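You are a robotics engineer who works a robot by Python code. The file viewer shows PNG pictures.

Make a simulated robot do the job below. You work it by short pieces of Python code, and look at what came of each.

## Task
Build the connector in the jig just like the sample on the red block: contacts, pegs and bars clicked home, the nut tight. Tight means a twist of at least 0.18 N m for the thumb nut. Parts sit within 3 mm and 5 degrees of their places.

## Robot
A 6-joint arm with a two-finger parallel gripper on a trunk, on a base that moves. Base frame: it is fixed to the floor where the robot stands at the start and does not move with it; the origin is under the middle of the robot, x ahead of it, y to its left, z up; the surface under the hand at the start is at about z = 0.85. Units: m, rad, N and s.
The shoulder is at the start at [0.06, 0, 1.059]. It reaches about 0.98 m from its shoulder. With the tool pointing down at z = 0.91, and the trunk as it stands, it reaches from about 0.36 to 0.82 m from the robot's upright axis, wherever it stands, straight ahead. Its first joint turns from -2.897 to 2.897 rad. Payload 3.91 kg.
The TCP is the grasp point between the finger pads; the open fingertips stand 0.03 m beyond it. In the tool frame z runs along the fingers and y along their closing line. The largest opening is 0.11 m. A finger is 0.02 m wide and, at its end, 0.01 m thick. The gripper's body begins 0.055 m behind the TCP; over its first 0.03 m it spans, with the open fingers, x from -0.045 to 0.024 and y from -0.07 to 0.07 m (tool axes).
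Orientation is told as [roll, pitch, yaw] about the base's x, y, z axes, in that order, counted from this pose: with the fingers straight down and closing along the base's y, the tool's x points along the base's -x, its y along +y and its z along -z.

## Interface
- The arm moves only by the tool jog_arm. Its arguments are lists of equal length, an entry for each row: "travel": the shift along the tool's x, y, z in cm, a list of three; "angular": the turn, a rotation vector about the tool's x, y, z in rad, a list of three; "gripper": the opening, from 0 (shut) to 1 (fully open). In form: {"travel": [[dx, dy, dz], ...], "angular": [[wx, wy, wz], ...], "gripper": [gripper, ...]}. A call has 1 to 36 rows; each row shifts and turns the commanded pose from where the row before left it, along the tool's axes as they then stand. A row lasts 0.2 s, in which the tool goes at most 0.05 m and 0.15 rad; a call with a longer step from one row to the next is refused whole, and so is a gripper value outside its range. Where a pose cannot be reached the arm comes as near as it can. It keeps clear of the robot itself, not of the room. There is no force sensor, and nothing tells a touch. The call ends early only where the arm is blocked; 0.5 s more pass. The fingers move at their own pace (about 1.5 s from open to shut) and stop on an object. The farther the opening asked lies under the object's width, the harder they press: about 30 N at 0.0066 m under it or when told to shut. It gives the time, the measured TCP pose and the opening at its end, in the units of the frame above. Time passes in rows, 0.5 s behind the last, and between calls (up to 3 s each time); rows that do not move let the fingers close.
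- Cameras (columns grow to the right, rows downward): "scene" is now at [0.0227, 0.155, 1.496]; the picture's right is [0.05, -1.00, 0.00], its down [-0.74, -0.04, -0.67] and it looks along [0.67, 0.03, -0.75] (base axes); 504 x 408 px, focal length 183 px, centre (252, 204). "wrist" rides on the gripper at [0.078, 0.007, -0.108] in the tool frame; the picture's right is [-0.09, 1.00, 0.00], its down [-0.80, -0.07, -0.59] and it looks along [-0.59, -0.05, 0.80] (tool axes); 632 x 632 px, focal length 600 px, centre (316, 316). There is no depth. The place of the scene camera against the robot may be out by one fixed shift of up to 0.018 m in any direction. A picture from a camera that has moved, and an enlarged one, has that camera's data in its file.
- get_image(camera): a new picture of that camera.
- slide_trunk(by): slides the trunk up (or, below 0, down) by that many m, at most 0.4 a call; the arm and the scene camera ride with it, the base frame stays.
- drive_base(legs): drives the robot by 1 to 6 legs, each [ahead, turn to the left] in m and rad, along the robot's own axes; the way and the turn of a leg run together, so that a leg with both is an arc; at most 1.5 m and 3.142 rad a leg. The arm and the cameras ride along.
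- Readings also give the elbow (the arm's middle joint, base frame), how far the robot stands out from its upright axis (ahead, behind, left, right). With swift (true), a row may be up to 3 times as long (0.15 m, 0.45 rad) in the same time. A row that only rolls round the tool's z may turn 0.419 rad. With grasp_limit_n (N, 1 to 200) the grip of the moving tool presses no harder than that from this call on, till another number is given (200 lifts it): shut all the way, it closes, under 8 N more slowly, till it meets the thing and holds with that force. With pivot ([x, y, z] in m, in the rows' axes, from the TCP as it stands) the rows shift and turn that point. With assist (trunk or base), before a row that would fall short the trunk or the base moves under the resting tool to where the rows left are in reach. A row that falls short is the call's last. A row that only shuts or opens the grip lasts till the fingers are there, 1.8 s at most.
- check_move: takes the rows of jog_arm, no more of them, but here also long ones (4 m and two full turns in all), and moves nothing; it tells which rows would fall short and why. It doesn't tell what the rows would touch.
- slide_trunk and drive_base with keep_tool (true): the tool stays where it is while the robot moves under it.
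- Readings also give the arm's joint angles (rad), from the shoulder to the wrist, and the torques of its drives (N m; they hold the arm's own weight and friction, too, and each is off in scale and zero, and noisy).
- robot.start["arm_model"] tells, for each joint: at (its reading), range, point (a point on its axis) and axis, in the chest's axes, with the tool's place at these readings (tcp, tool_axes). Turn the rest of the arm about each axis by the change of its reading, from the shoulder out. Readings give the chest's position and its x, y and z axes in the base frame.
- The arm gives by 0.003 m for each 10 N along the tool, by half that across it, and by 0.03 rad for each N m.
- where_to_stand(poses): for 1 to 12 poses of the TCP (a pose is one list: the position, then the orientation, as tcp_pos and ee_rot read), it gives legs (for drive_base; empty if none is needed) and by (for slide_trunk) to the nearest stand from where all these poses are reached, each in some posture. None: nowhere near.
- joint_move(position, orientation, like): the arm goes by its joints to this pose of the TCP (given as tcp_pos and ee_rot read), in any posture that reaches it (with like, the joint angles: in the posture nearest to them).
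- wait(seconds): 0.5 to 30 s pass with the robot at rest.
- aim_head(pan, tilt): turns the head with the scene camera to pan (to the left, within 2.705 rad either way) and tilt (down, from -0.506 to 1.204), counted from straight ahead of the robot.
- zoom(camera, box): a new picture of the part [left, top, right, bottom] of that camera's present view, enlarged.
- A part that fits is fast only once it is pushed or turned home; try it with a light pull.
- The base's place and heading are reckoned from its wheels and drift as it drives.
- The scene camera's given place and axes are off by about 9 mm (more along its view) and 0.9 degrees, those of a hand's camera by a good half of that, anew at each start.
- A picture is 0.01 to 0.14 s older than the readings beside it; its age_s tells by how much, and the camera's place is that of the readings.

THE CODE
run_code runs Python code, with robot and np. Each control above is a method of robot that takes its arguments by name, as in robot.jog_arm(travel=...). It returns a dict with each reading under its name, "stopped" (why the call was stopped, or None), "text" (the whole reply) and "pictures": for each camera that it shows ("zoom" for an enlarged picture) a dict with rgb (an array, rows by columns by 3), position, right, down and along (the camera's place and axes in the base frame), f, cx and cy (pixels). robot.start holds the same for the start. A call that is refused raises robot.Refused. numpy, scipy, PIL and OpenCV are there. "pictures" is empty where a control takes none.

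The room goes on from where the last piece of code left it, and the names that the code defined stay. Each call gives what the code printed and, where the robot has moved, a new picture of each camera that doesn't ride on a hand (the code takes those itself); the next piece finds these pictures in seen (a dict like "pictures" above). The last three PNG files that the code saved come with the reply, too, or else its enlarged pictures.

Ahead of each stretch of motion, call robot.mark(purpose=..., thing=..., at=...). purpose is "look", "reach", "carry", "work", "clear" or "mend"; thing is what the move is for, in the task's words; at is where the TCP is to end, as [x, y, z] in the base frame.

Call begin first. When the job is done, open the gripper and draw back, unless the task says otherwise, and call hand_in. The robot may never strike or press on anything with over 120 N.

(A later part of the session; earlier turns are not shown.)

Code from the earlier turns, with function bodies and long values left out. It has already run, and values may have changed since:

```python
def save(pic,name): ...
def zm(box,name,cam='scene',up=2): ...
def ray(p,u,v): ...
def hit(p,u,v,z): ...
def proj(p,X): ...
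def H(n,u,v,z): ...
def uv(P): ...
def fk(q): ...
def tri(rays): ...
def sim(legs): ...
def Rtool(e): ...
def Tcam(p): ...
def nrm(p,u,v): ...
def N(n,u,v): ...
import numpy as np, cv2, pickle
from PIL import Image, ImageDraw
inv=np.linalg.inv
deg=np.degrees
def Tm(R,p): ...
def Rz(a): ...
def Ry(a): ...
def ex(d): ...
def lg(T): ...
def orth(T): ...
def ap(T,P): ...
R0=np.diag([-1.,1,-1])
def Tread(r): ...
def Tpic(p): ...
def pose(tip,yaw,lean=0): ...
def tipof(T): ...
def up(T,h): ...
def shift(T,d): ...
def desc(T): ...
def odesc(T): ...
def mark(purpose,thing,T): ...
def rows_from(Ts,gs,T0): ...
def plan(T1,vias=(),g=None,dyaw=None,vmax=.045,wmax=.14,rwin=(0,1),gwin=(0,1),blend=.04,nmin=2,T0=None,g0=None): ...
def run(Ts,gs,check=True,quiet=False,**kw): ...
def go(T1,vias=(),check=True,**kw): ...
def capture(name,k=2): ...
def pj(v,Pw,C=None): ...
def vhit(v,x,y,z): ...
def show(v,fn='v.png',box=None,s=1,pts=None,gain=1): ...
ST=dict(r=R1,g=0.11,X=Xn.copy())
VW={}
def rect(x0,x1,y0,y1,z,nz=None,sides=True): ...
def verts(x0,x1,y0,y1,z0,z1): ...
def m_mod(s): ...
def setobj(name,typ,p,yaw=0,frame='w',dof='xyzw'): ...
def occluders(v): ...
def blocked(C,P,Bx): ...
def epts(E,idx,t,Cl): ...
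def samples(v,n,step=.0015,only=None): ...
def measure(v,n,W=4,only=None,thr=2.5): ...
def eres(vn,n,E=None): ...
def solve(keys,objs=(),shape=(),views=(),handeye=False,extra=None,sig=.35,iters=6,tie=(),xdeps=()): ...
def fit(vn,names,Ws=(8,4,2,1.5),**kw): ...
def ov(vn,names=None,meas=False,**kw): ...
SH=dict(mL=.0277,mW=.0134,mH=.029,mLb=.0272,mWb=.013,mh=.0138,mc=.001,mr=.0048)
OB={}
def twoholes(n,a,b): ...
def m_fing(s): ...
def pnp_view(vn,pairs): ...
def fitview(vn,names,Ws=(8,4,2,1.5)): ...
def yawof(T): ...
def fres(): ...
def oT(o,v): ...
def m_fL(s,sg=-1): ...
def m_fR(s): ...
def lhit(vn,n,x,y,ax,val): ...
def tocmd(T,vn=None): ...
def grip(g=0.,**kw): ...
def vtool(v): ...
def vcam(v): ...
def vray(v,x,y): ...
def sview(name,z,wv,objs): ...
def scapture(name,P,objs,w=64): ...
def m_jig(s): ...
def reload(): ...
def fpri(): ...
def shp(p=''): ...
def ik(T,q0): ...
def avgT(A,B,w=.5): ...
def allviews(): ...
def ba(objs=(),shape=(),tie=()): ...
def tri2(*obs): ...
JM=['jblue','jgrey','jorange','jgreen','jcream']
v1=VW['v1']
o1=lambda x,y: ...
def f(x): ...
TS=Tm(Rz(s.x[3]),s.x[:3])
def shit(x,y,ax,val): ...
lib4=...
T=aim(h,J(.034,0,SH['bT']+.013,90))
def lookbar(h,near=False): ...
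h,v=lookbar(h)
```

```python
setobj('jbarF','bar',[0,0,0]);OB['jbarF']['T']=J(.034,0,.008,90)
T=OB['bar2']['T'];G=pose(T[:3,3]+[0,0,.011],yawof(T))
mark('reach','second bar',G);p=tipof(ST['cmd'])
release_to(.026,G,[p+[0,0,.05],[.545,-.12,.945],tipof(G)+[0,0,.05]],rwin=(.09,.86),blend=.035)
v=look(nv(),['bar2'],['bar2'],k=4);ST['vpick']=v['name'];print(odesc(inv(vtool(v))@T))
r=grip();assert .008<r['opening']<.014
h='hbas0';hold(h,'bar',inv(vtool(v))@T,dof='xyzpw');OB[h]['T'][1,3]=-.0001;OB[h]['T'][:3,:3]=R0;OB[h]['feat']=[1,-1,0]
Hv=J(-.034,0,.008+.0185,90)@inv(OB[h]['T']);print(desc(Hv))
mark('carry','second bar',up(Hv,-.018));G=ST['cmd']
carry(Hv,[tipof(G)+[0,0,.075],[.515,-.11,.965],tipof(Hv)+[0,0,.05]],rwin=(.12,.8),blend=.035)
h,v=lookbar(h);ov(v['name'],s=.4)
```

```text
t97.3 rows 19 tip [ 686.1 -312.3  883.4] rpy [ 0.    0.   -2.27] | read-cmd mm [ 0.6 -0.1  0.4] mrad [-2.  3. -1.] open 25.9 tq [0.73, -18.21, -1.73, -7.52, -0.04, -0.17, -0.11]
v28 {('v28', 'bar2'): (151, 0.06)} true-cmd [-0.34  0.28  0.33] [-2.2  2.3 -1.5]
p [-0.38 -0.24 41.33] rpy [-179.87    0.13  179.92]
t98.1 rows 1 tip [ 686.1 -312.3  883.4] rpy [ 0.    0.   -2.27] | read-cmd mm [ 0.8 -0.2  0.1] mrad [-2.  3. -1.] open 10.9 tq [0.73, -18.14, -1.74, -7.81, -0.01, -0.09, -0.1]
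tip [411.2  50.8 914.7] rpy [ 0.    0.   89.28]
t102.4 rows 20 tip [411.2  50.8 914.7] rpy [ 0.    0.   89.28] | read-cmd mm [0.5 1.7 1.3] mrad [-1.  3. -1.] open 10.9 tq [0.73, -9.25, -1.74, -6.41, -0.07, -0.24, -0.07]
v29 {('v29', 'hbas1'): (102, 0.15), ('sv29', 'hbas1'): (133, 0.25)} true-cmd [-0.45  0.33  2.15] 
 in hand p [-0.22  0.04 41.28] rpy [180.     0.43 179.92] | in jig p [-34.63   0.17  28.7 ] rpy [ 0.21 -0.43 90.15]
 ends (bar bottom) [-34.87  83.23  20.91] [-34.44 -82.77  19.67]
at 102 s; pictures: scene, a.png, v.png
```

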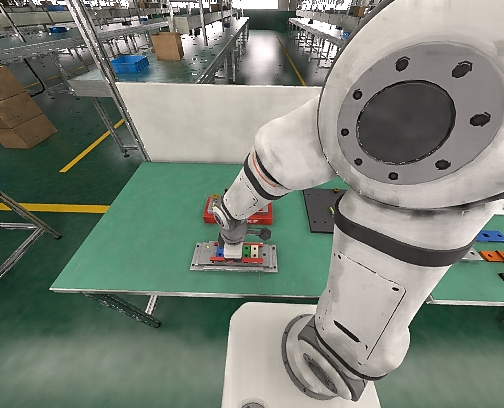

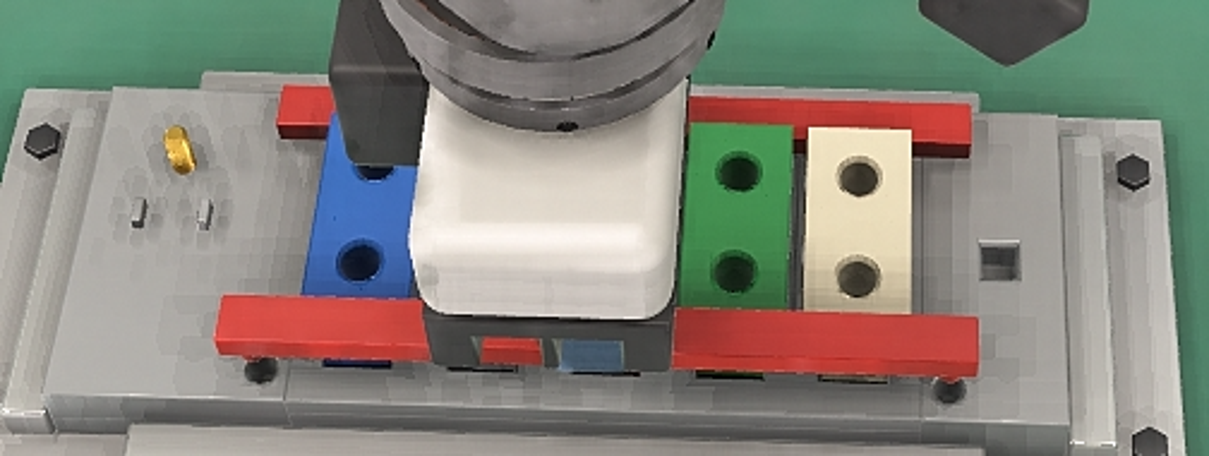

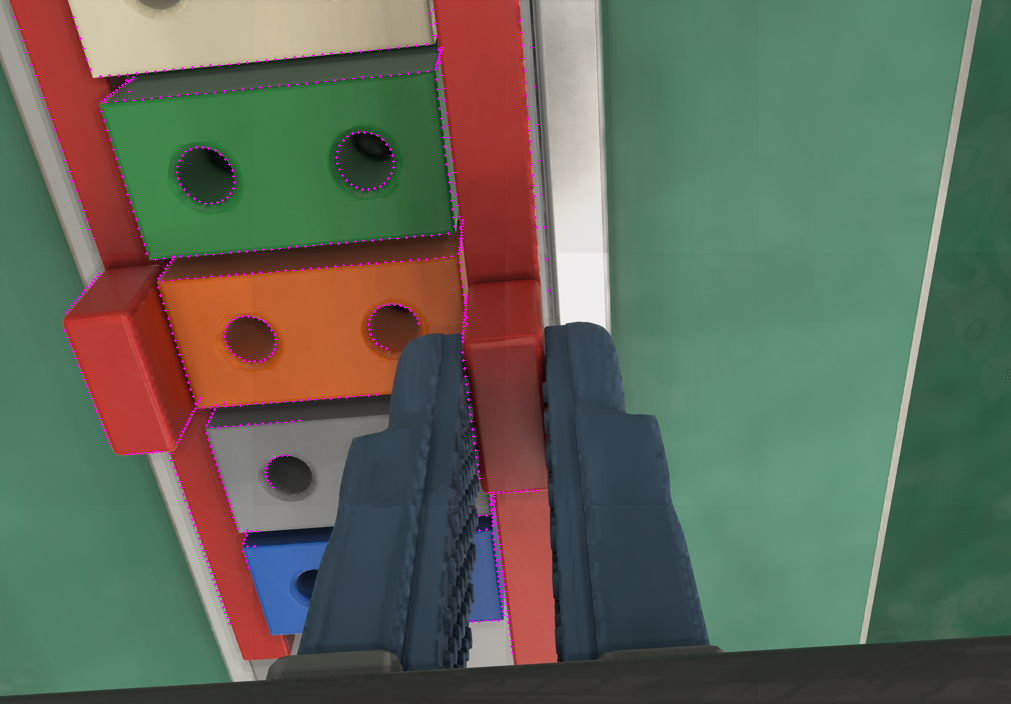

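```python
OB[h]['dof']='xzp'
T=aim(h,J(-.0341,0,SH['bT']+.013,90))
line([(up(T,.002),2),(up(T,-.0055),3)])
h,v=lookbar(h)
z=injig(h)[2,3];assert z<.0175,z
mark('work','second bar',up(ST['cmd'],-.008))
line([(up(ST['cmd'],-(z-.008)-.004),4)])
h,v=lookbar(h);z1=injig(h)[2,3];assert z1<.0088,z1
line([(up(ST['cmd'],.0068),3)])
h,v=lookbar(h)
```

```text
t103.7 rows 5 tip [411.6  50.7 901.9] rpy [-0.21  0.43 89.13] | read-cmd mm [0.2 0.5 1.1] mrad [ 0. -1.  3.] open 10.9 tq [1.4, -10.33, -1.75, -5.21, -0.01, -0.14, -0.15]
v30 {('v30', 'hbas2'): (102, 0.25), ('sv30', 'hbas2'): (132, 0.32)} true-cmd [-0.37  0.11  0.56] 
 in hand p [-0.21  0.04 41.3 ] rpy [180.     0.35 179.92] | in jig p [-33.96  -0.22  14.3 ] rpy [-0.3   0.06 90.15]
 ends (bar bottom) [-34.12  82.77   5.8 ] [-33.7  -83.23   5.97]
t104.8 rows 4 tip [411.6  50.7 891.6] rpy [-0.21  0.43 89.13] | read-cmd mm [0.2 0.6 3.5] mrad [2. 2. 3.] open 10.9 tq [1.78, -7.17, -1.7, -3.96, -0.39, -0.39, -0.09]
v31 {('v31', 'hbas3'): (102, 0.28), ('sv31', 'hbas3'): (133, 0.19)} true-cmd [-0.18  0.23  4.73] 
 in hand p [-0.2   0.04 41.25] rpy [180.     0.52 179.92] | in jig p [-33.81  -0.07   8.23] rpy [-0.13 -0.3  90.18]
 ends (bar bottom) [-34.05  82.97   0.25] [-33.53 -83.02  -0.62]
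t105.6 rows 3 tip [411.6  50.7 898.4] rpy [-0.21  0.43 89.13] | read-cmd mm [ 0.1  0.3 -3.1] mrad [0. 2. 3.] open 10.9 tq [0.28, -11.96, -1.68, -7.93, -0.04, -0.07, -0.26]
v32 {('v32', 'hbas4'): (102, 0.2), ('sv32', 'hbas4'): (133, 0.19)} true-cmd [-0.22  0.24 -1.91] 
 in hand p [-0.39  0.04 41.48] rpy [180.     0.57 179.92] | in jig p [-33.86   0.1    8.15] rpy [-0.09 -0.25 90.19]
 ends (bar bottom) [-34.12  83.14   0.1 ] [-33.57 -82.86  -0.63]
at 106 s; pictures: scene, a.png
```

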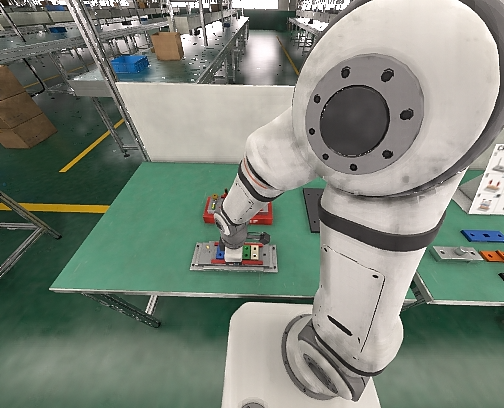

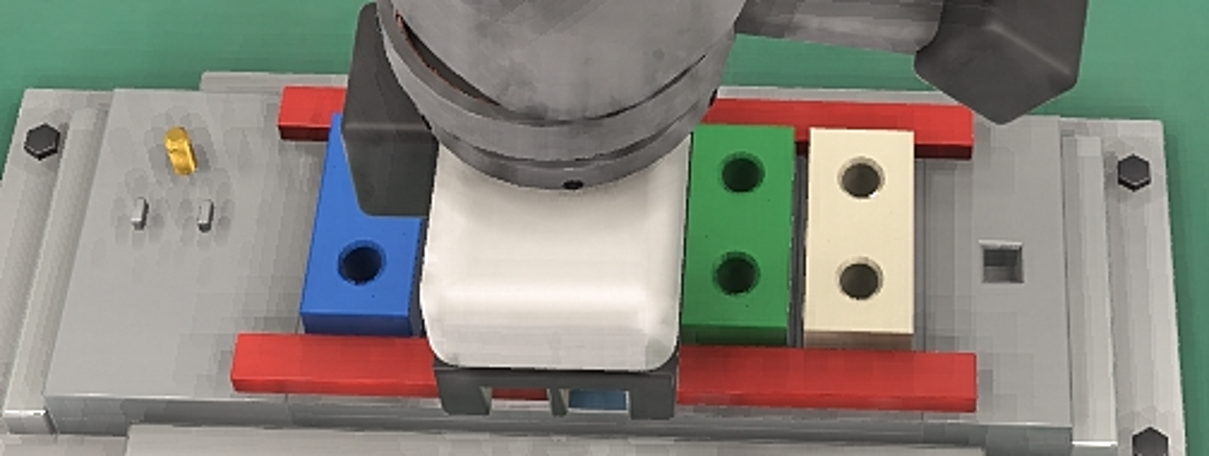

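```python
setobj('jbarN','bar',[0,0,0]);OB['jbarN']['T']=J(-.034,0,.008,90)
lib4+=r'''
def m_key(s):
    w=s.kw;E=rect(-w,w,-w,w,-s.kc,1)+verts(-w,w,-w,w,-s.kc,-s.kh)+rect(-w,w,-w,w,-s.kh)
    return E,[((-w,-w,-s.kh),(w,w,-s.kc))]
MODELS['key']=m_key;SDEP['key']='k'
'''
open('lib4.py','w').write(lib4);reload()
SH.update(kw=.006,kc=.0012,kh=.016)
a=vhit(v1,680+133/2.5,1100+262/2.5,.881);b=vhit(v1,680+293/2.5,1100+251/2.5,.881);print(a,b,np.linalg.norm(b-a))
setobj('key','key',[.7695,-.45,.882],deg(np.arctan2(*(b-a)[1::-1]))-90)
OB['key']['feat']=[.5,-1,.5]
KK=[('v1','key'),('v19','key'),('s1','key')]
for vn,n in KK: VW[vn]['objs']=list(VW[vn]['objs'])+['key']
for W in(5,3,2,1.5):
    for vn,n in KK: measure(VW[vn],n,W if vn!='v19' else W*1.5)
    o=solve(KK,objs=['key'],shape=['kw','kh'],iters=3,sig=.2)
print(o);shp('k');print(odesc(OB['key']['T']))
ov('v19',['key'],box=[1950,750,2400,1200],fn='a.png',s=1.4)
print('hole',[lhit('v11','jig',300+x,150+y,2,0) for x,y in[(318,501),(393,496),(398,551),(324,556)]])
print('hole',[lhit('sj1','jig',x/2,90+y/2,2,0) for x,y in[(815,240),(850,241),(851,276),(816,275)]])
show(VW['v12'],box=[500,720,720,850],s=4,fn='b.png');show(VW['sj1'],box=[40,145,110,215],s=8,fn='c.png')
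```

```text
[ 0.763  -0.4573  0.881 ] [ 0.7633 -0.4443  0.881 ] 0.013008191450093224
{('v1', 'key'): (78, 0.06), ('v19', 'key'): (13, 0.03), ('s1', 'key'): (54, 0.48)}
{'kw': 6.54, 'kc': 1.2, 'kh': 16.37}
p [ 770.37 -451.62  880.7 ] rpy [ 0.    0.   -2.95]
hole [array([ -5.96, -89.56,   0.  ]), array([  5.17, -89.6 ,   0.  ]), array([   5.27, -100.2 ,    0.  ]), array([  -6.1 , -100.21,    0.  ])]
hole [array([  5.83, -90.59,   0.  ]), array([   5.83, -101.15,    0.  ]), array([  -5.53, -101.15,    0.  ]), array([ -5.53, -90.71,   0.  ])]
at 106 s; pictures: a.png, b.png, c.png
```

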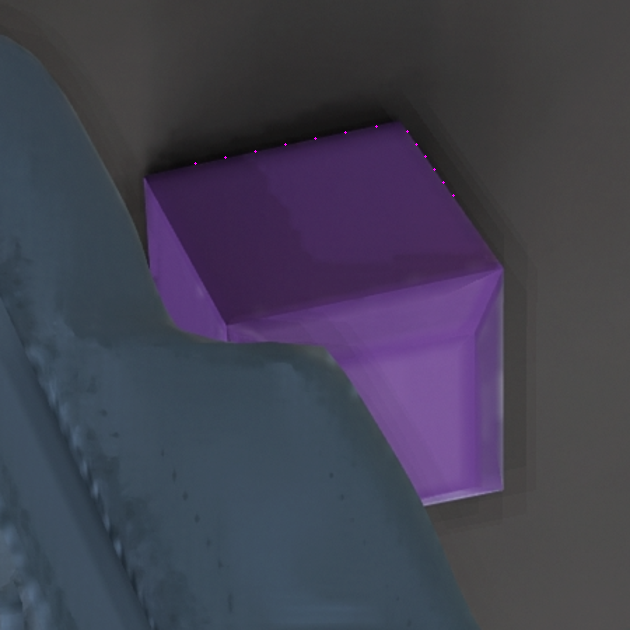

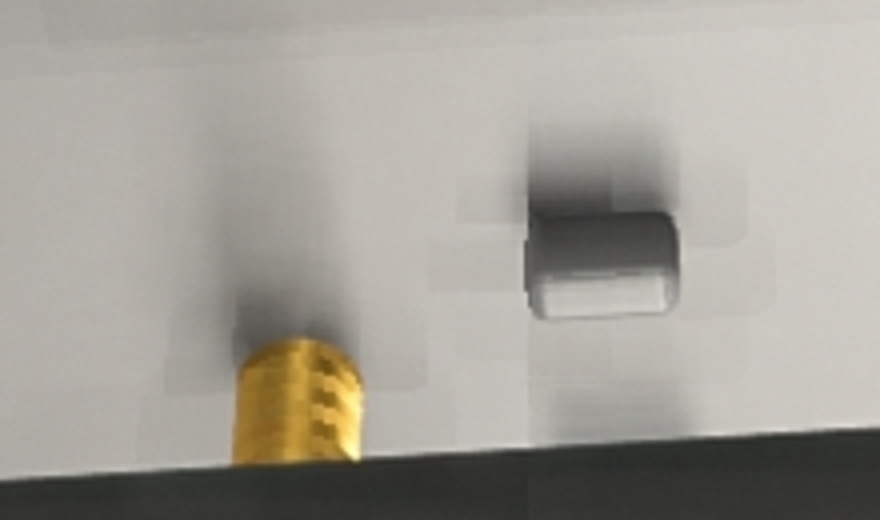

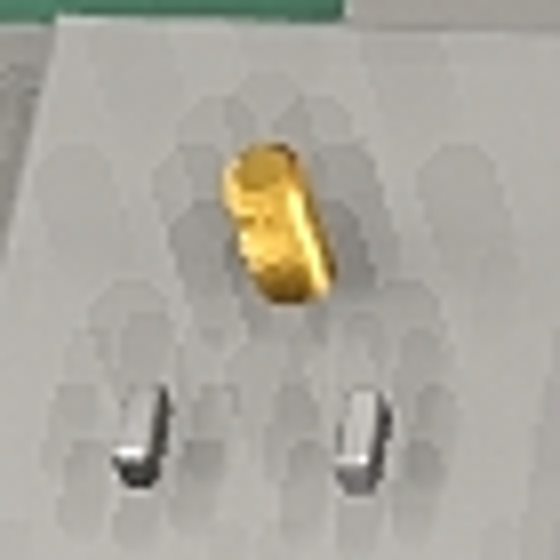

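```python
T=OB['key']['T'];G=pose(T[:3,3]+[0,0,-.0115],yawof(T)+90)
mark('reach','purple key peg',G);p=tipof(ST['cmd'])
release_to(.026,G,[p+[0,0,.05],[.53,-.13,.945],tipof(G)+[0,0,.055]],blend=.035)
v=look(nv(),['key'],['key'],k=4);ST['vpick']=v['name'];print(odesc(inv(vtool(v))@T))
ov(v['name'],s=.5)
```

```text
t110.7 rows 21 tip [ 770.4 -451.6  869.2] rpy [ 0.    0.   87.05] | read-cmd mm [2.3 1.1 1.4] mrad [-1.  1. -5.] open 25.7 tq [0.79, -23.22, -1.72, -9.0, -0.05, -0.26, -0.1]
v33 {('v33', 'key'): (60, 0.1)} true-cmd [2.03 0.2  1.03] [-0.7  1.6 -4.3]
p [ 0.32  2.04 19.54] rpy [-179.96    0.09  -90.25]
at 111 s; pictures: scene, v.png
```

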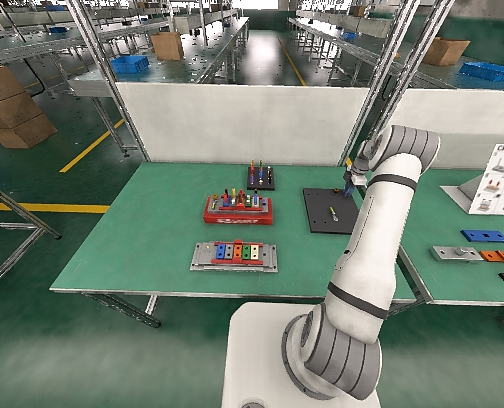

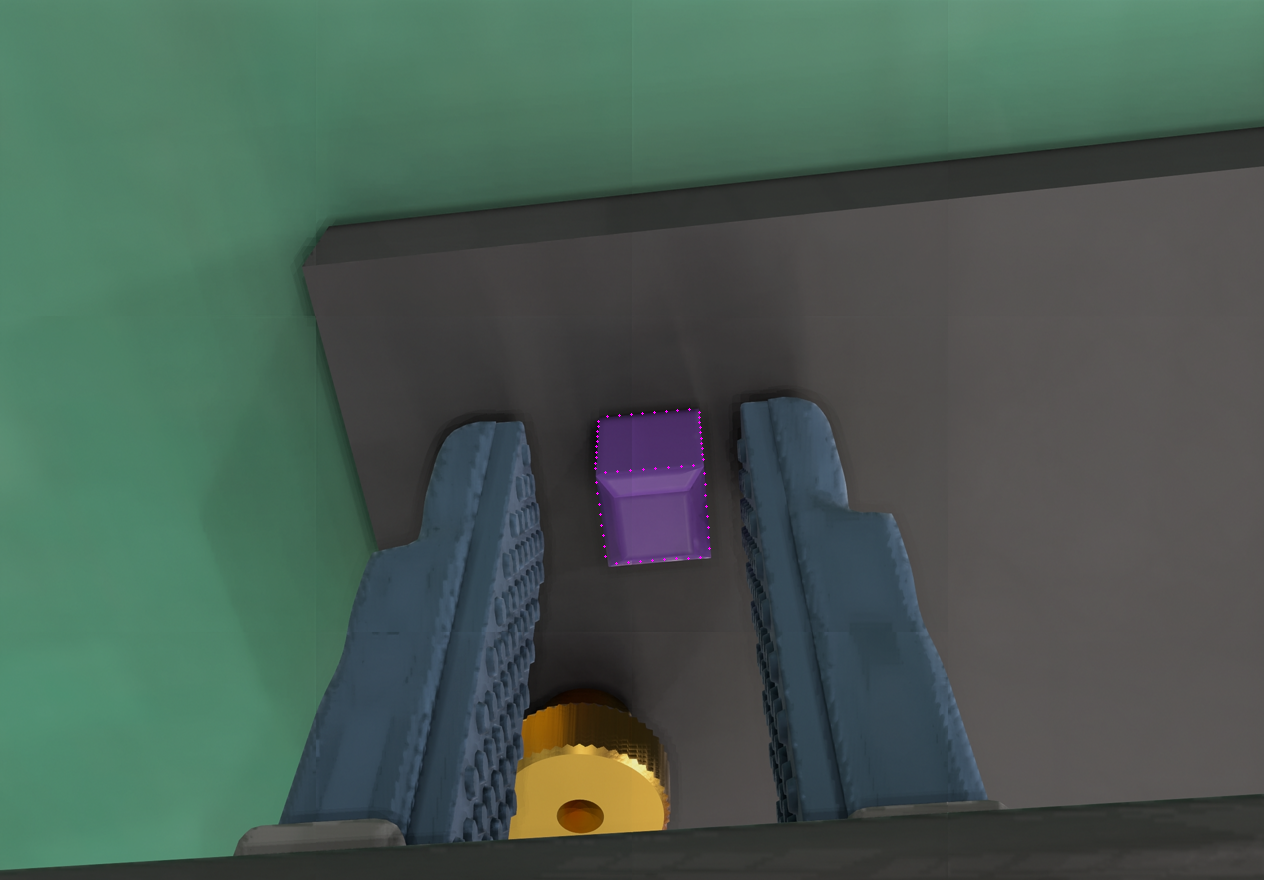

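```python
sA=scapture('sA',[.885,-.035,.89],[],w=42);sB=scapture('sB',[.70,-.37,.87],[],w=56)
sj=scapture('sj2',Jp(0,0,.01),['jig','jbarF','jbarN']+JM,w=84);sk=scapture('sj3',Jp(0,.07,.01),['jig','jbarF','jbarN']+JM,w=56)
ssL=scapture('ssL',ap(TS,np.array([0,.06,.02])),[],w=42);ssR=scapture('ssR',ap(TS,np.array([0,-.05,.02])),[],w=42)
lib4+=r'''
def centre_grip(dy,gmid,**kw):
    """shift along the closing line while the fingers start to close, then shut"""
    A=shift(ST['cmd'],ST['cmd'][:3,1]*dy)
    if abs(dy)<.0008: return grip(**kw)
    return run([A,A.copy()],[gmid,0.],**kw)
'''
open('lib4.py','w').write(lib4);reload()
Tk=inv(vtool(v))@OB['key']['T']
r=centre_grip(Tk[1,3]*.85,.02);assert .009<r['opening']<.015
h='hk0';hold(h,'key',Tk,dof='xyzw');OB[h]['T'][1,3]=0;OB[h]['T'][:3,:3]=inv(pose([0,0,0],90))[:3,:3];OB[h]['feat']=[.5,-1,.5]
KH=(0,-.0955)
Hv=J(*KH,SH['kh']+.02)@inv(OB[h]['T']);print(desc(Hv))
mark('carry','purple key peg',up(Hv,-.02));G=ST['cmd']
carry(Hv,[tipof(G)+[0,0,.07],[.56,-.19,.945],tipof(Hv)+[0,0,.04]],blend=.035)
v=look(nv(),[h,'jig','jbarF','jbarN']+JM,['jig']+JM,h,k=4)
ov(v['name'],s=.5);s=scapture('s'+v['name'],Jp(0,-.09,.01),v['objs'],w=42);ov(s['name'],[h,'jig'],s=1.5,fn='a.png')
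```

```text
t111.5 rows 2 tip [ 768.6 -451.5  869.2] rpy [ 0.    0.   87.05] | read-cmd mm [1.  1.  0.7] mrad [-1.  1. -5.] open 12.1 tq [0.87, -22.39, -1.83, -9.54, -0.03, -0.12, -0.1]
tip [444.1 -44.4 902.8] rpy [ 0.    0.   89.28]
t115.2 rows 18 tip [444.1 -44.4 902.8] rpy [ 0.    0.   89.28] | read-cmd mm [-0.1 -0.1  0.9] mrad [ 5. -5. -1.] open 12.1 tq [0.41, -8.47, -1.72, -5.27, -0.05, -0.24, -0.06]
v34 {('v34', 'jig'): (14, 0.05), ('v34', 'jgreen'): (29, 0.03), ('v34', 'jcream'): (29, 0.04), ('v34', 'hk0'): (50, 0.28)} true-cmd [-0.21 -0.04  0.69] [ 4.8 -4.2 -1. ]
  in hand p [ 0.28  0.17 19.21] rpy [180.     0.   -92.01] | in jig p [ -0.42 -95.55  37.39] rpy [ 0.27 -0.25  1.95]
at 115 s; pictures: scene, v.png, a.png
```

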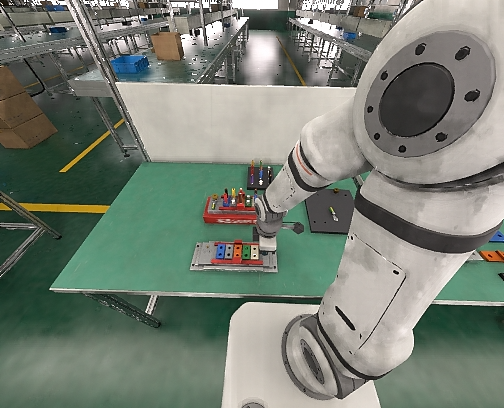

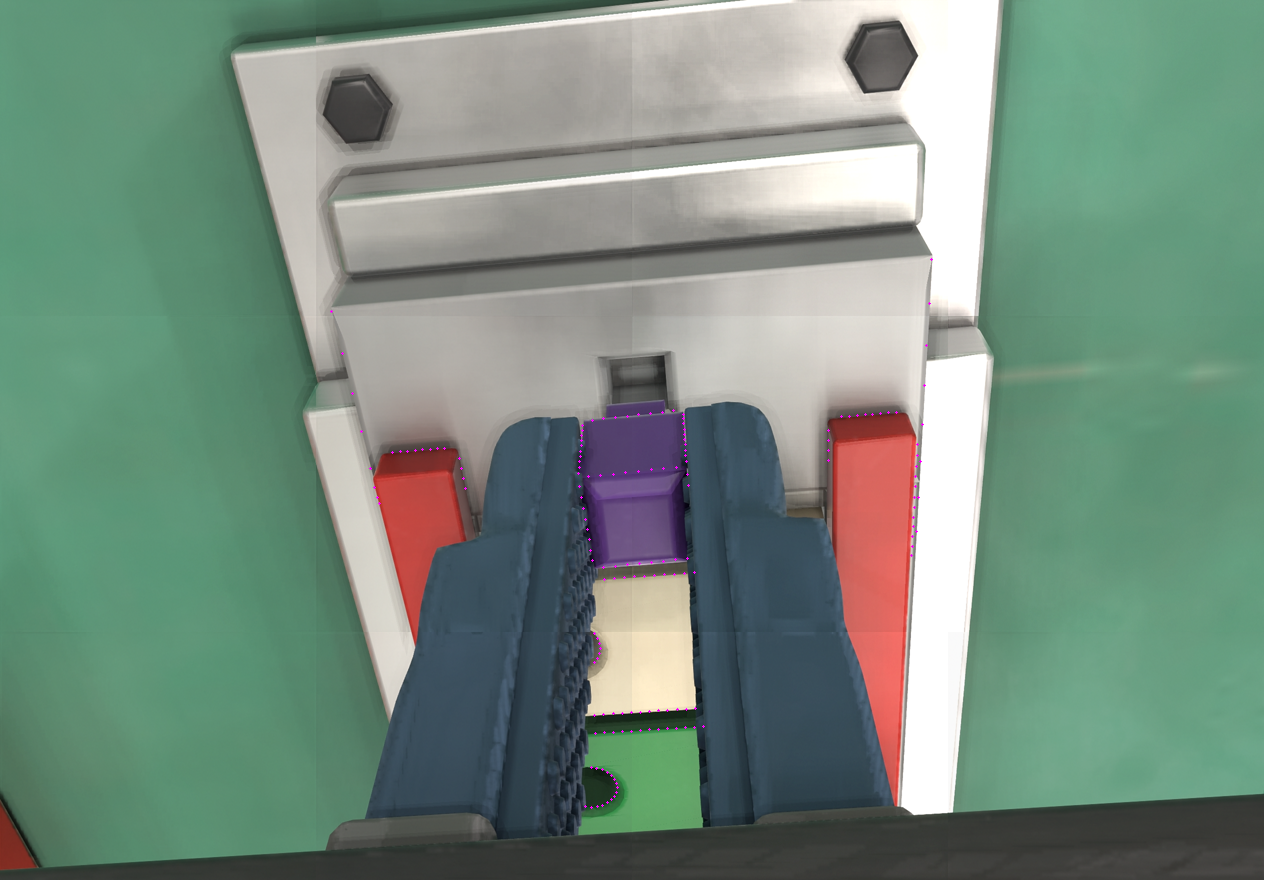

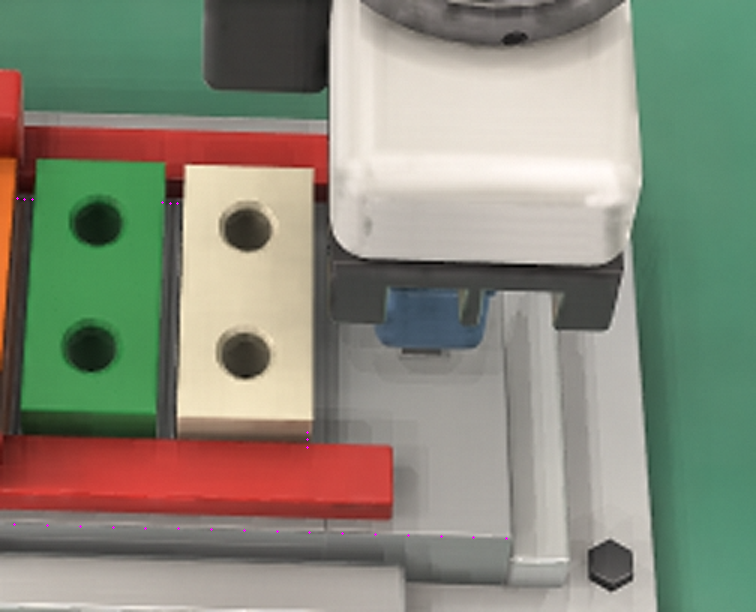

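```python
print(fitview(v['name'],['jig','jbarF','jbarN']+JM,(2,1.5,1.2)),v['d']*1000)
OB[h]['T'][:3,:3]=inv(pose([0,0,0],90))[:3,:3];OB[h]['dof']='xyz';print(fit(v['name'],[h],(1.5,1.2),objs=[h]),odesc(OB[h]['T']),odesc(injig(h)))
show(v,box=[1130,660,1410,980],s=3.5)
```

```text
{('v34', 'jig'): (14, 0.08), ('v34', 'jbarF'): (14, 0.02), ('v34', 'jbarN'): (23, 0.21), ('v34', 'jgreen'): (29, 0.03), ('v34', 'jcream'): (29, 0.03)} [ 0.3705  0.0637  0.0644  0.0585 -0.0392 -0.1263]
{('v34', 'hk0'): (42, 0.14)} p [ 1.28  0.25 17.45] rpy [180.   0. -90.] p [ -0.51 -96.63  39.2 ] rpy [ 0.28 -0.24 -0.05]
at 115 s; pictures: v.png
```

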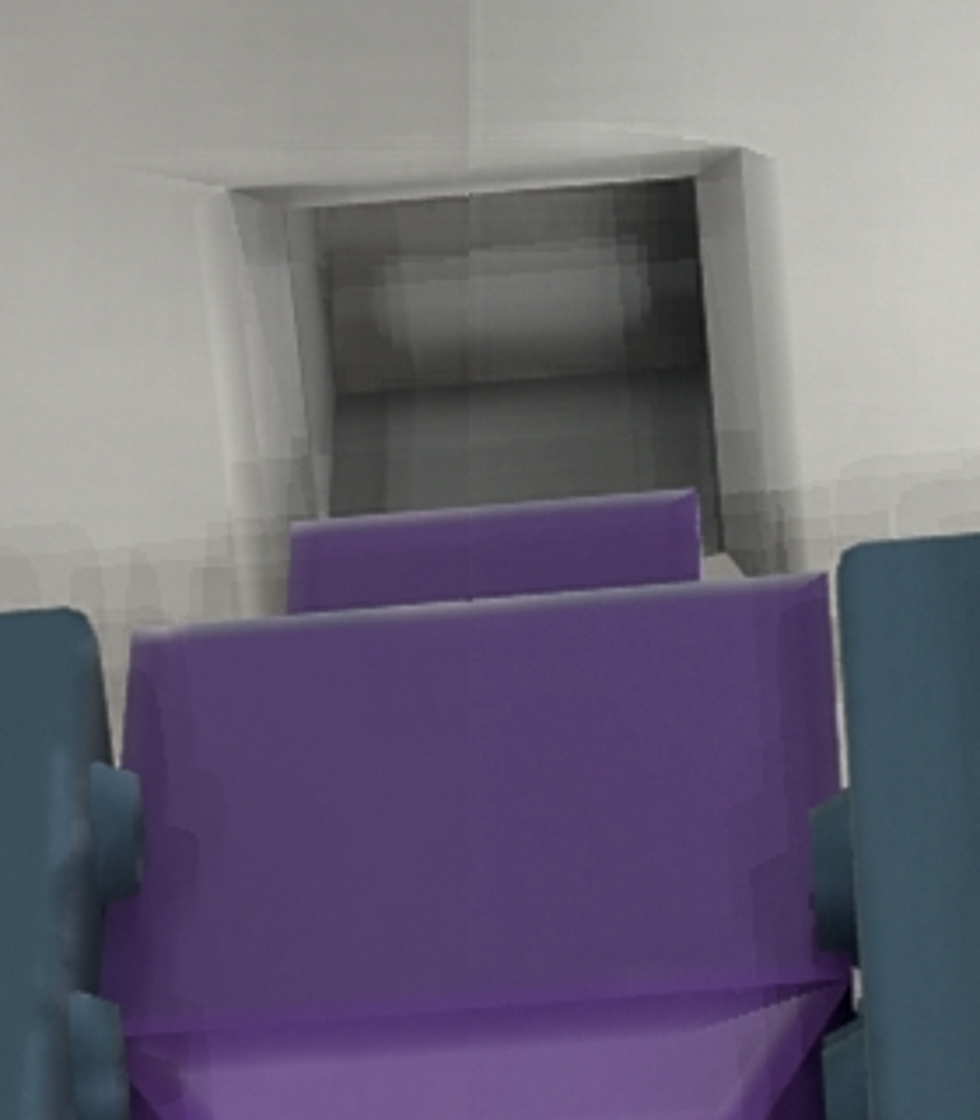

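```python
OB[h]['T'][:3,3]=[.0003,0,.0193];OB[h]['dof']='xy';print(fit(v['name'],[h],(1.5,1.2),objs=[h]),odesc(OB[h]['T']),odesc(injig(h)))
c=lambda x,y:(1130+x/3.5,660+y/3.5)
vn=v['name']
print('head',lhit(vn,h,*c(132,634),1,-.0065),lhit(vn,h,*c(826,573),1,-.0065))
print('stem',lhit(vn,h,*c(292,522),1,-.004),lhit(vn,h,*c(695,490),1,-.004))
print('hole',[lhit(vn,'jig',*c(*p),2,-.0012) for p in[(285,208),(695,177),(722,552)]],[lhit(vn,'jig',*c(*p),2,0) for p in[(230,190),(742,148)]],'floor',lhit(vn,'jig',*c(520,382),1,-.0915))
Image.new('RGB',(8,8)).save('n.png')
```

```text
{('v34', 'hk0'): (53, 0.38)} p [ 0.26 -0.02 19.3 ] rpy [180.   0. -90.] p [ -0.23 -95.6   37.36] rpy [ 0.28 -0.24 -0.05]
head [  6.53  -6.5  -16.27] [ -6.43  -6.5  -16.46]
stem [  4.02  -4.   -25.8 ] [ -3.95  -4.   -25.76]
hole [array([   4.27, -100.51,   -1.2 ]), array([  -4.3 , -100.44,   -1.2 ]), array([ -4.22, -91.88,  -1.2 ])] [array([   5.27, -101.52,   -0.  ]), array([  -5.34, -101.51,    0.  ])] floor [  0.2  -91.5  -11.35]
at 115 s; pictures: n.png
```

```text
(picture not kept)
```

```python
KH=(0,-.0961);KT=(0,0,-.026)
def lookk(h,world,k=4):
    h=again(h);v=look(nv(),[h,'jig','jbarF','jbarN']+JM,world,h,k=k);return h,v
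WK=['jig','jbarF','jbarN']+JM
A=aimp(h,KT,Jp(*KH,0))
line([(up(A,.002),2),(up(A,-.004),3)])
OB[h]['dof']='xy';h,v=lookk(h,WK);b=pinjig(h,KT);print(b);assert b[2]<-2.5
mark('work','purple key peg',up(A,-.0096))
line([(up(ST['cmd'],-(.0096+b[2]/1000)-.004),4)])
h,v=lookk(h,WK);b=pinjig(h,KT);print(b)
show(v,box=[1000,660,1540,1200],s=1.2)
```

```text
t116.6 rows 5 tip [444.2 -45.  887.4] rpy [ 0.    0.   89.28] | read-cmd mm [0.6 0.1 1.6] mrad [ 5. -5. -1.] open 12.1 tq [0.95, -8.31, -1.7, -4.32, 0.04, -0.31, -0.18]
v35 {('v35', 'jig'): (23, 0.78), ('v35', 'jbarF'): (10, 0.12), ('v35', 'jbarN'): (20, 0.15), ('v35', 'jgreen'): (13, 0.15), ('v35', 'jcream'): (30, 0.23), ('v35', 'hk1'): (51, 0.23)} true-cmd [-0.01  0.2   1.49] [ 4.6 -4.7 -1.6]
  in hand p [ 0.11 -0.05 19.3 ] rpy [180.   0. -90.] | in jig p [  0.1  -95.76  22.74] rpy [ 0.27 -0.27 -0.1 ]
[  0.22 -95.64  -3.26]
t117.7 rows 4 tip [444.2 -45.  877.1] rpy [ 0.    0.   89.28] | read-cmd mm [1.2 0.3 4.6] mrad [ 5. -5. -1.] open 12.1 tq [0.54, -7.03, -1.7, -2.62, -0.08, -0.37, -0.11]
v36 {('v36', 'jig'): (22, 0.74), ('v36', 'jbarF'): (3, 0.04), ('v36', 'jbarN'): (13, 0.16), ('v36', 'jcream'): (30, 0.06), ('v36', 'hk2'): (53, 0.2)} true-cmd [-0.01  0.16  5.23] [ 5.3 -4.6 -0.8]
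  in hand p [ 0.23 -0.04 19.3 ] rpy [180.   0. -90.] | in jig p [  0.1  -95.93  16.13] rpy [ 0.31 -0.26 -0.05]
[  0.21 -95.79  -9.87]
at 118 s; pictures: scene, v.png
```

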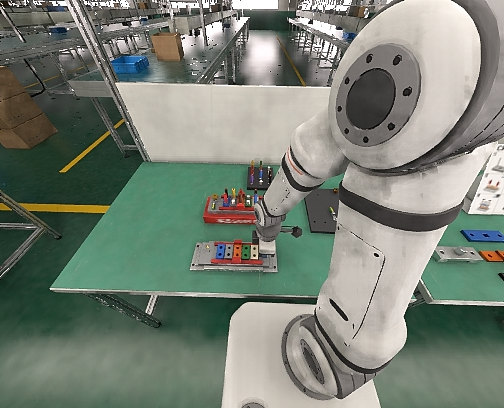

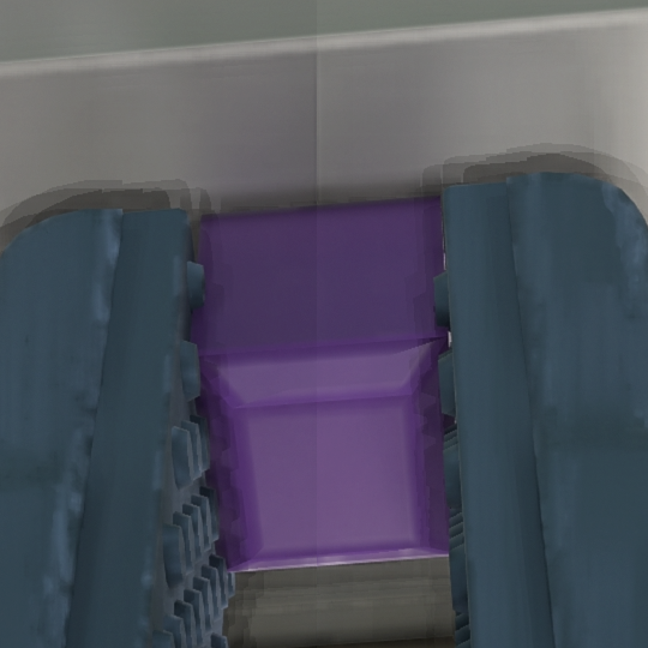

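```python
v0=v
line([(up(ST['cmd'],.0072),3)])
h,v=lookk(h,WK);b=pinjig(h,KT);print(b)
lib4+=r'''
def moved(va,vb,box):
    a=cv2.cvtColor(va['img'][box[1]*va['k']:box[3]*va['k'],box[0]*va['k']:box[2]*va['k']],cv2.COLOR_RGB2GRAY).astype(np.float32)
    b=cv2.cvtColor(vb['img'][box[1]*vb['k']:box[3]*vb['k'],box[0]*vb['k']:box[2]*vb['k']],cv2.COLOR_RGB2GRAY).astype(np.float32)
    a=cv2.GaussianBlur(a,(0,0),va['k']*.6);b=cv2.GaussianBlur(b,(0,0),va['k']*.6);W=np.eye(2,3,dtype=np.float32)
    try: _,W=cv2.findTransformECC(a,b,W,cv2.MOTION_TRANSLATION,(3,60,1e-5),None,1)
    except cv2.error: return None
    return np.round(W[:,2]/va['k'],2)
'''
open('lib4.py','w').write(lib4);reload()
print('background px',moved(v0,v,[150,20,480,170]),'key px',moved(v0,v,[298,203,338,285]))
show(v,box=[1000,660,1540,1200],s=1)
```

```text
t118.4 rows 3 tip [444.2 -45.  884.3] rpy [ 0.    0.   89.28] | read-cmd mm [ 1.2  0.3 -2.5] mrad [ 5. -3. -1.] open 12.1 tq [0.9, -11.45, -1.78, -6.19, -0.05, -0.16, -0.09]
v37 {('v37', 'jig'): (22, 0.42), ('v37', 'jbarF'): (3, 0.03), ('v37', 'jbarN'): (11, 0.7), ('v37', 'jcream'): (30, 0.04), ('v37', 'hk3'): (53, 0.19)} true-cmd [-0.11 -0.08 -1.61] [ 5.  -2.9 -0.8]
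  in hand p [ 0.25 -0.04 19.3 ] rpy [180.   0. -90.] | in jig p [  0.02 -96.18  16.49] rpy [ 0.29 -0.16 -0.05]
[  0.1  -96.05  -9.51]
background px [-0.16 -0.09] key px [ 0.04 -0.06]
at 118 s; pictures: scene, v.png
```

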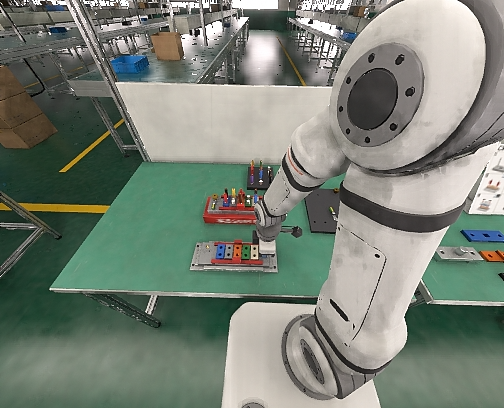

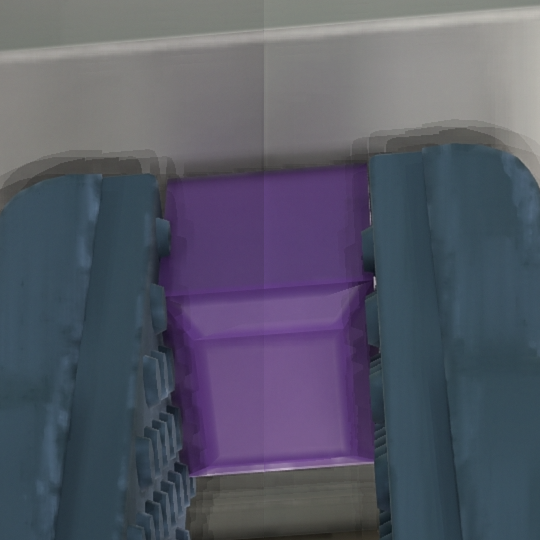

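```python
setobj('jkey','key',[0,0,0]);OB['jkey']['T']=J(*KH,.0163)
print('ring',tri2(('v1',*o1(507,361)),('v2',861,535),('s1',514/2,530/2)))
print('stripe far',tri2(('v1',*o1(589,674)),('v2',852,810),('v15',228*2,466*2)),'stripe near',tri2(('v1',*o1(556,552)),('v2',858,713),('v15',78*2,525*2)))
print('barrel top',tri2(('v1',*o1(548,518)),('v2',858,682),('v15',45*2,538*2)))
show(VW['v2'],box=[780,470,950,830],s=2.6,fn='a.png');show(sB,s=2,fn='b.png');show(ssL,s=2.4,fn='c.png')
```

```text
ring (array([ 619.5, -357.6,  867.1]), [0.08, 0.06, 0.14])
stripe far (array([ 678.8, -349.4,  875.9]), [0.24, 0.18, 0.09]) stripe near (array([ 653.4, -352.8,  875.7]), [0.04, 0.06, 0.03])
barrel top (array([ 646.9, -353.8,  874.7]), [0.35, 0.19, 0.21])
at 118 s; pictures: a.png, b.png, c.png
```

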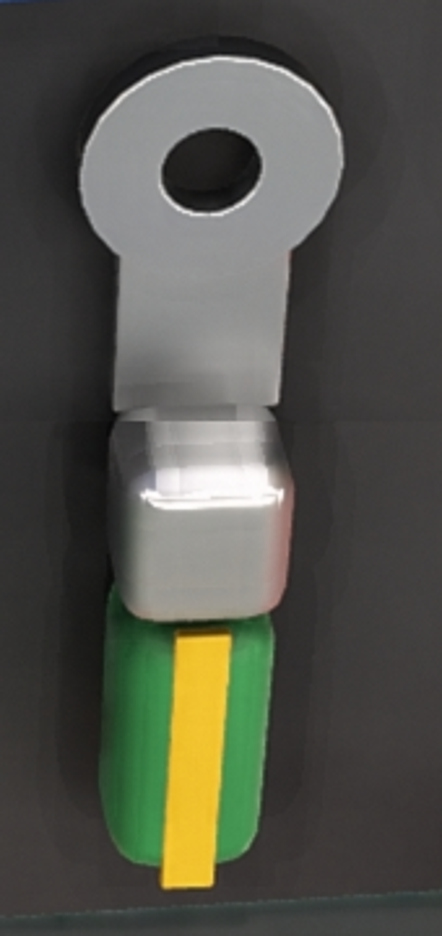

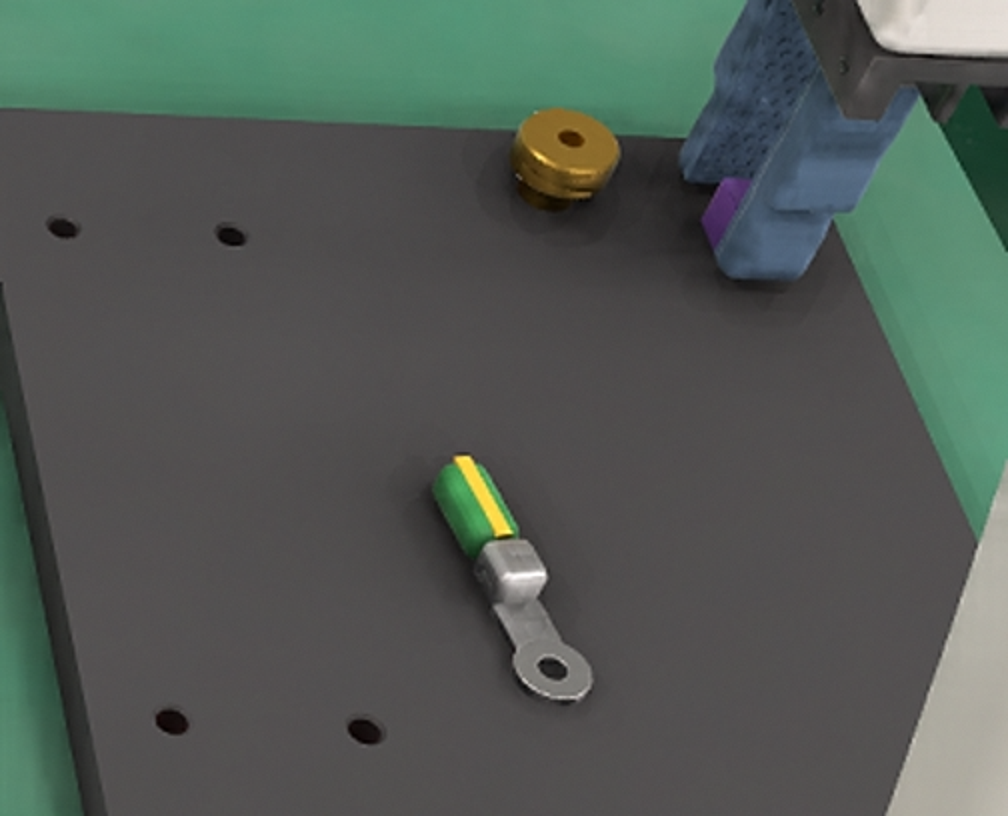

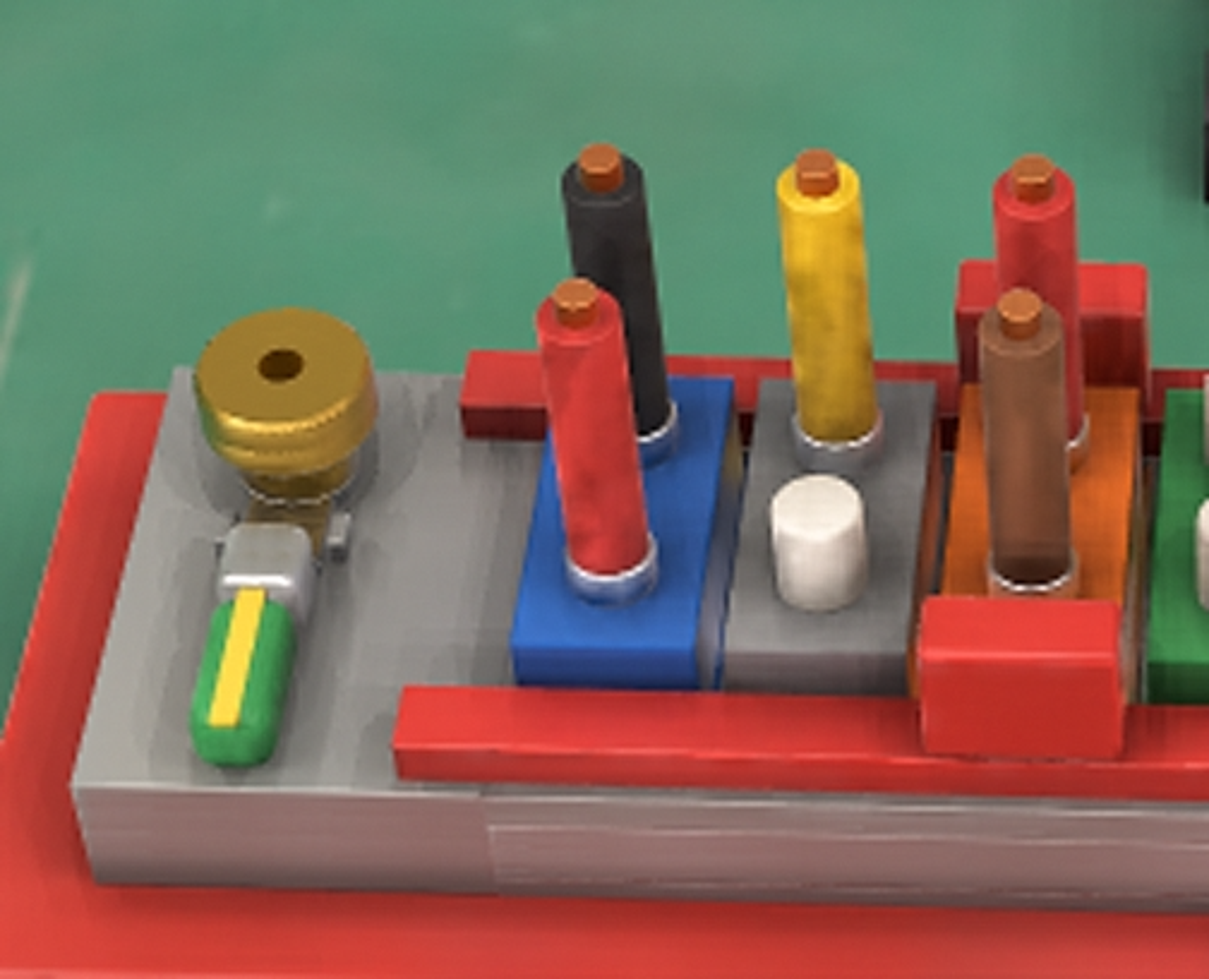

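```python
lib4+=r'''
def m_stud(s):
    return [('s',(0,0,.001),(0,0,s.sh-.001),s.sr,g) for g in(1,-1)]+[('c',(0,0,s.sh-.0003),s.sr-.0002,'far'),('c',(0,0,0),s.sr,'near')],[]
def m_lug(s):
    U=[(0,0,1)]
    E=[('c',(0,0,0),s.lr,U),('c',(0,0,0),s.lR,U)]+[('l',(-.0085,g*s.lw,0),(-.020,g*s.lw,0),U) for g in(1,-1)]+[('l',(-.035,g*s.ly,s.lz),(-.059,g*s.ly,s.lz),U) for g in(1,-1)]
    return E,[((-.034,-.006,-.003),(-.021,.006,.008)),((-.02,-.005,-.003),(-.006,.005,.002))]
MODELS['stud']=m_stud;SDEP['stud']='s';MODELS['lug']=m_lug;SDEP['lug']='l'
'''
open('lib4.py','w').write(lib4);reload()
SH.update(sr=.003,sh=.013,lr=.0033,lR=.009,lw=.0055,ly=.0018,lz=.0087)
setobj('lug','lug',[.6195,-.3576,.8671],187.9)
LK=[('v1','lug'),('v2','lug'),('sB','lug'),('s1','lug')]
for vn,n in LK: VW[vn]['objs']=list(VW[vn]['objs'])+['lug']
for W in(2,1.5,1.2):
    for vn,n in LK: measure(VW[vn],n,W)
    o=solve(LK,objs=['lug'],shape=['lr','lR','lw','ly','lz'],iters=3,sig=.2)
print(o);shp('l');print(odesc(OB['lug']['T']))
for vn in('sj2','sj3'):
    for n in VW[vn]['objs']: measure(VW[vn],n,1.2)
    solve([(vn,n) for n in VW[vn]['objs']],views=[vn])
setobj('stud','stud',Jp(.0215,.112,0),dof='xy');OB['stud']['feat']=[.5,.3,-.8]
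SK=[('sj2','stud'),('sj3','stud'),('sj1','stud'),('v12','stud')]
for W in(4,2,1.5,1.2):
    for vn,n in SK: measure(VW[vn],n,W,thr=4)
    o=solve(SK,objs=['stud'],shape=['sr','sh'],iters=3,sig=.2)
print(o);shp('s');print(odesc(inv(OB['jig']['T'])@OB['stud']['T']))
print('posts',[lhit('v7','jig',300+x,150+y,2,.004) for x,y in[(318,47),(379,43)]])
c0=pj(VW['sj3'],Jp(.012,.112,0)).astype(int)
ov('sj3',['stud'],box=[c0[0]-40,c0[1]-45,c0[0]+40,c0[1]+35],s=7,fn='a.png');ov('v2',['lug'],box=[780,470,950,830],s=2,fn='b.png')
```

```text
{('v1', 'lug'): (120, 0.05), ('v2', 'lug'): (117, 0.06), ('sB', 'lug'): (111, 0.13), ('s1', 'lug'): (111, 0.17)}
{'lr': 3.33, 'lR': 9.06, 'lw': 6.0, 'ly': 2.02, 'lz': 9.31}
p [ 619.67 -357.53  866.96] rpy [   0.      0.   -172.09]
{('sj2', 'stud'): (31, 0.09), ('sj3', 'stud'): (31, 0.14), ('sj1', 'stud'): (31, 0.15), ('v12', 'stud'): (7, 0.45)}
{'sr': 2.9, 'sh': 14.19}
p [ 20.45 112.32   0.  ] rpy [0.   0.   0.72]
posts [array([ 1.21, 98.77,  4.  ]), array([ 8.1 , 98.61,  4.  ])]
at 118 s; pictures: a.png, b.png
```

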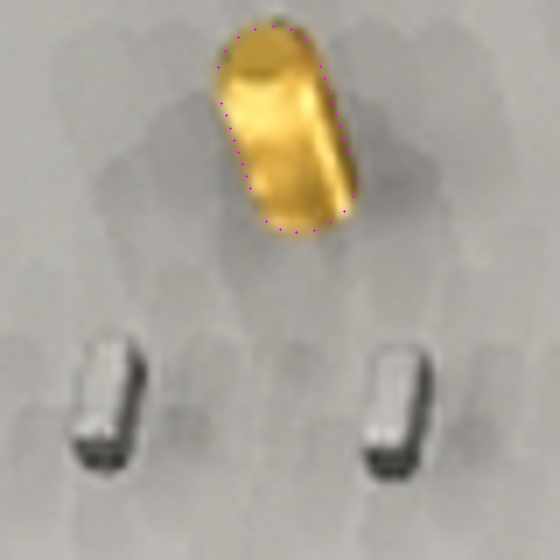

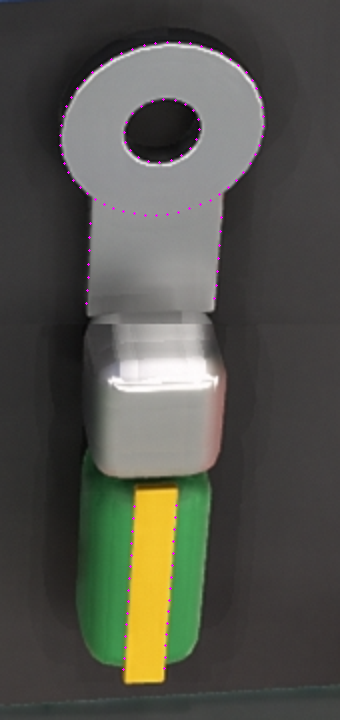

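```python
T=OB['lug']['T'];tipw=ap(T,np.array([-.033,0,0]));tipw[2]=.8665
G=pose(tipw,yawof(T)+180);print(desc(G))
mark('reach','earth lug',G);p=tipof(ST['cmd'])
release_to(.025,G,[p+[0,0,.055],[.54,-.19,.935],tipof(G)+[0,0,.05]],rwin=(.1,.84),blend=.035)
v=look(nv(),['lug'],['lug'],k=4);ST['vpick']=v['name'];print(odesc(inv(vtool(v))@T),desc(vtool(v)))
ov(v['name'],s=.6,box=[600,100,1900,1500])
```

```text
tip [ 652.4 -353.   866.5] rpy [0.   0.   7.91]
t122.8 rows 18 tip [ 652.4 -353.   866.5] rpy [0.   0.   7.91] | read-cmd mm [0.6 1.9 1.8] mrad [ 0. -1. -1.] open 25.2 tq [0.82, -17.52, -1.8, -7.04, -0.04, -0.25, -0.12]
v38 {('v38', 'lug'): (120, 0.14)} true-cmd [-0.05  1.7   2.87] [ 0.7 -1.8 -0.4]
p [33.18 -1.7  32.34] rpy [-179.97    0.11   -0.02] tip [ 652.3 -351.3  869.4] rpy [ 0.03 -0.11  7.89]
at 123 s; pictures: scene, v.png
```

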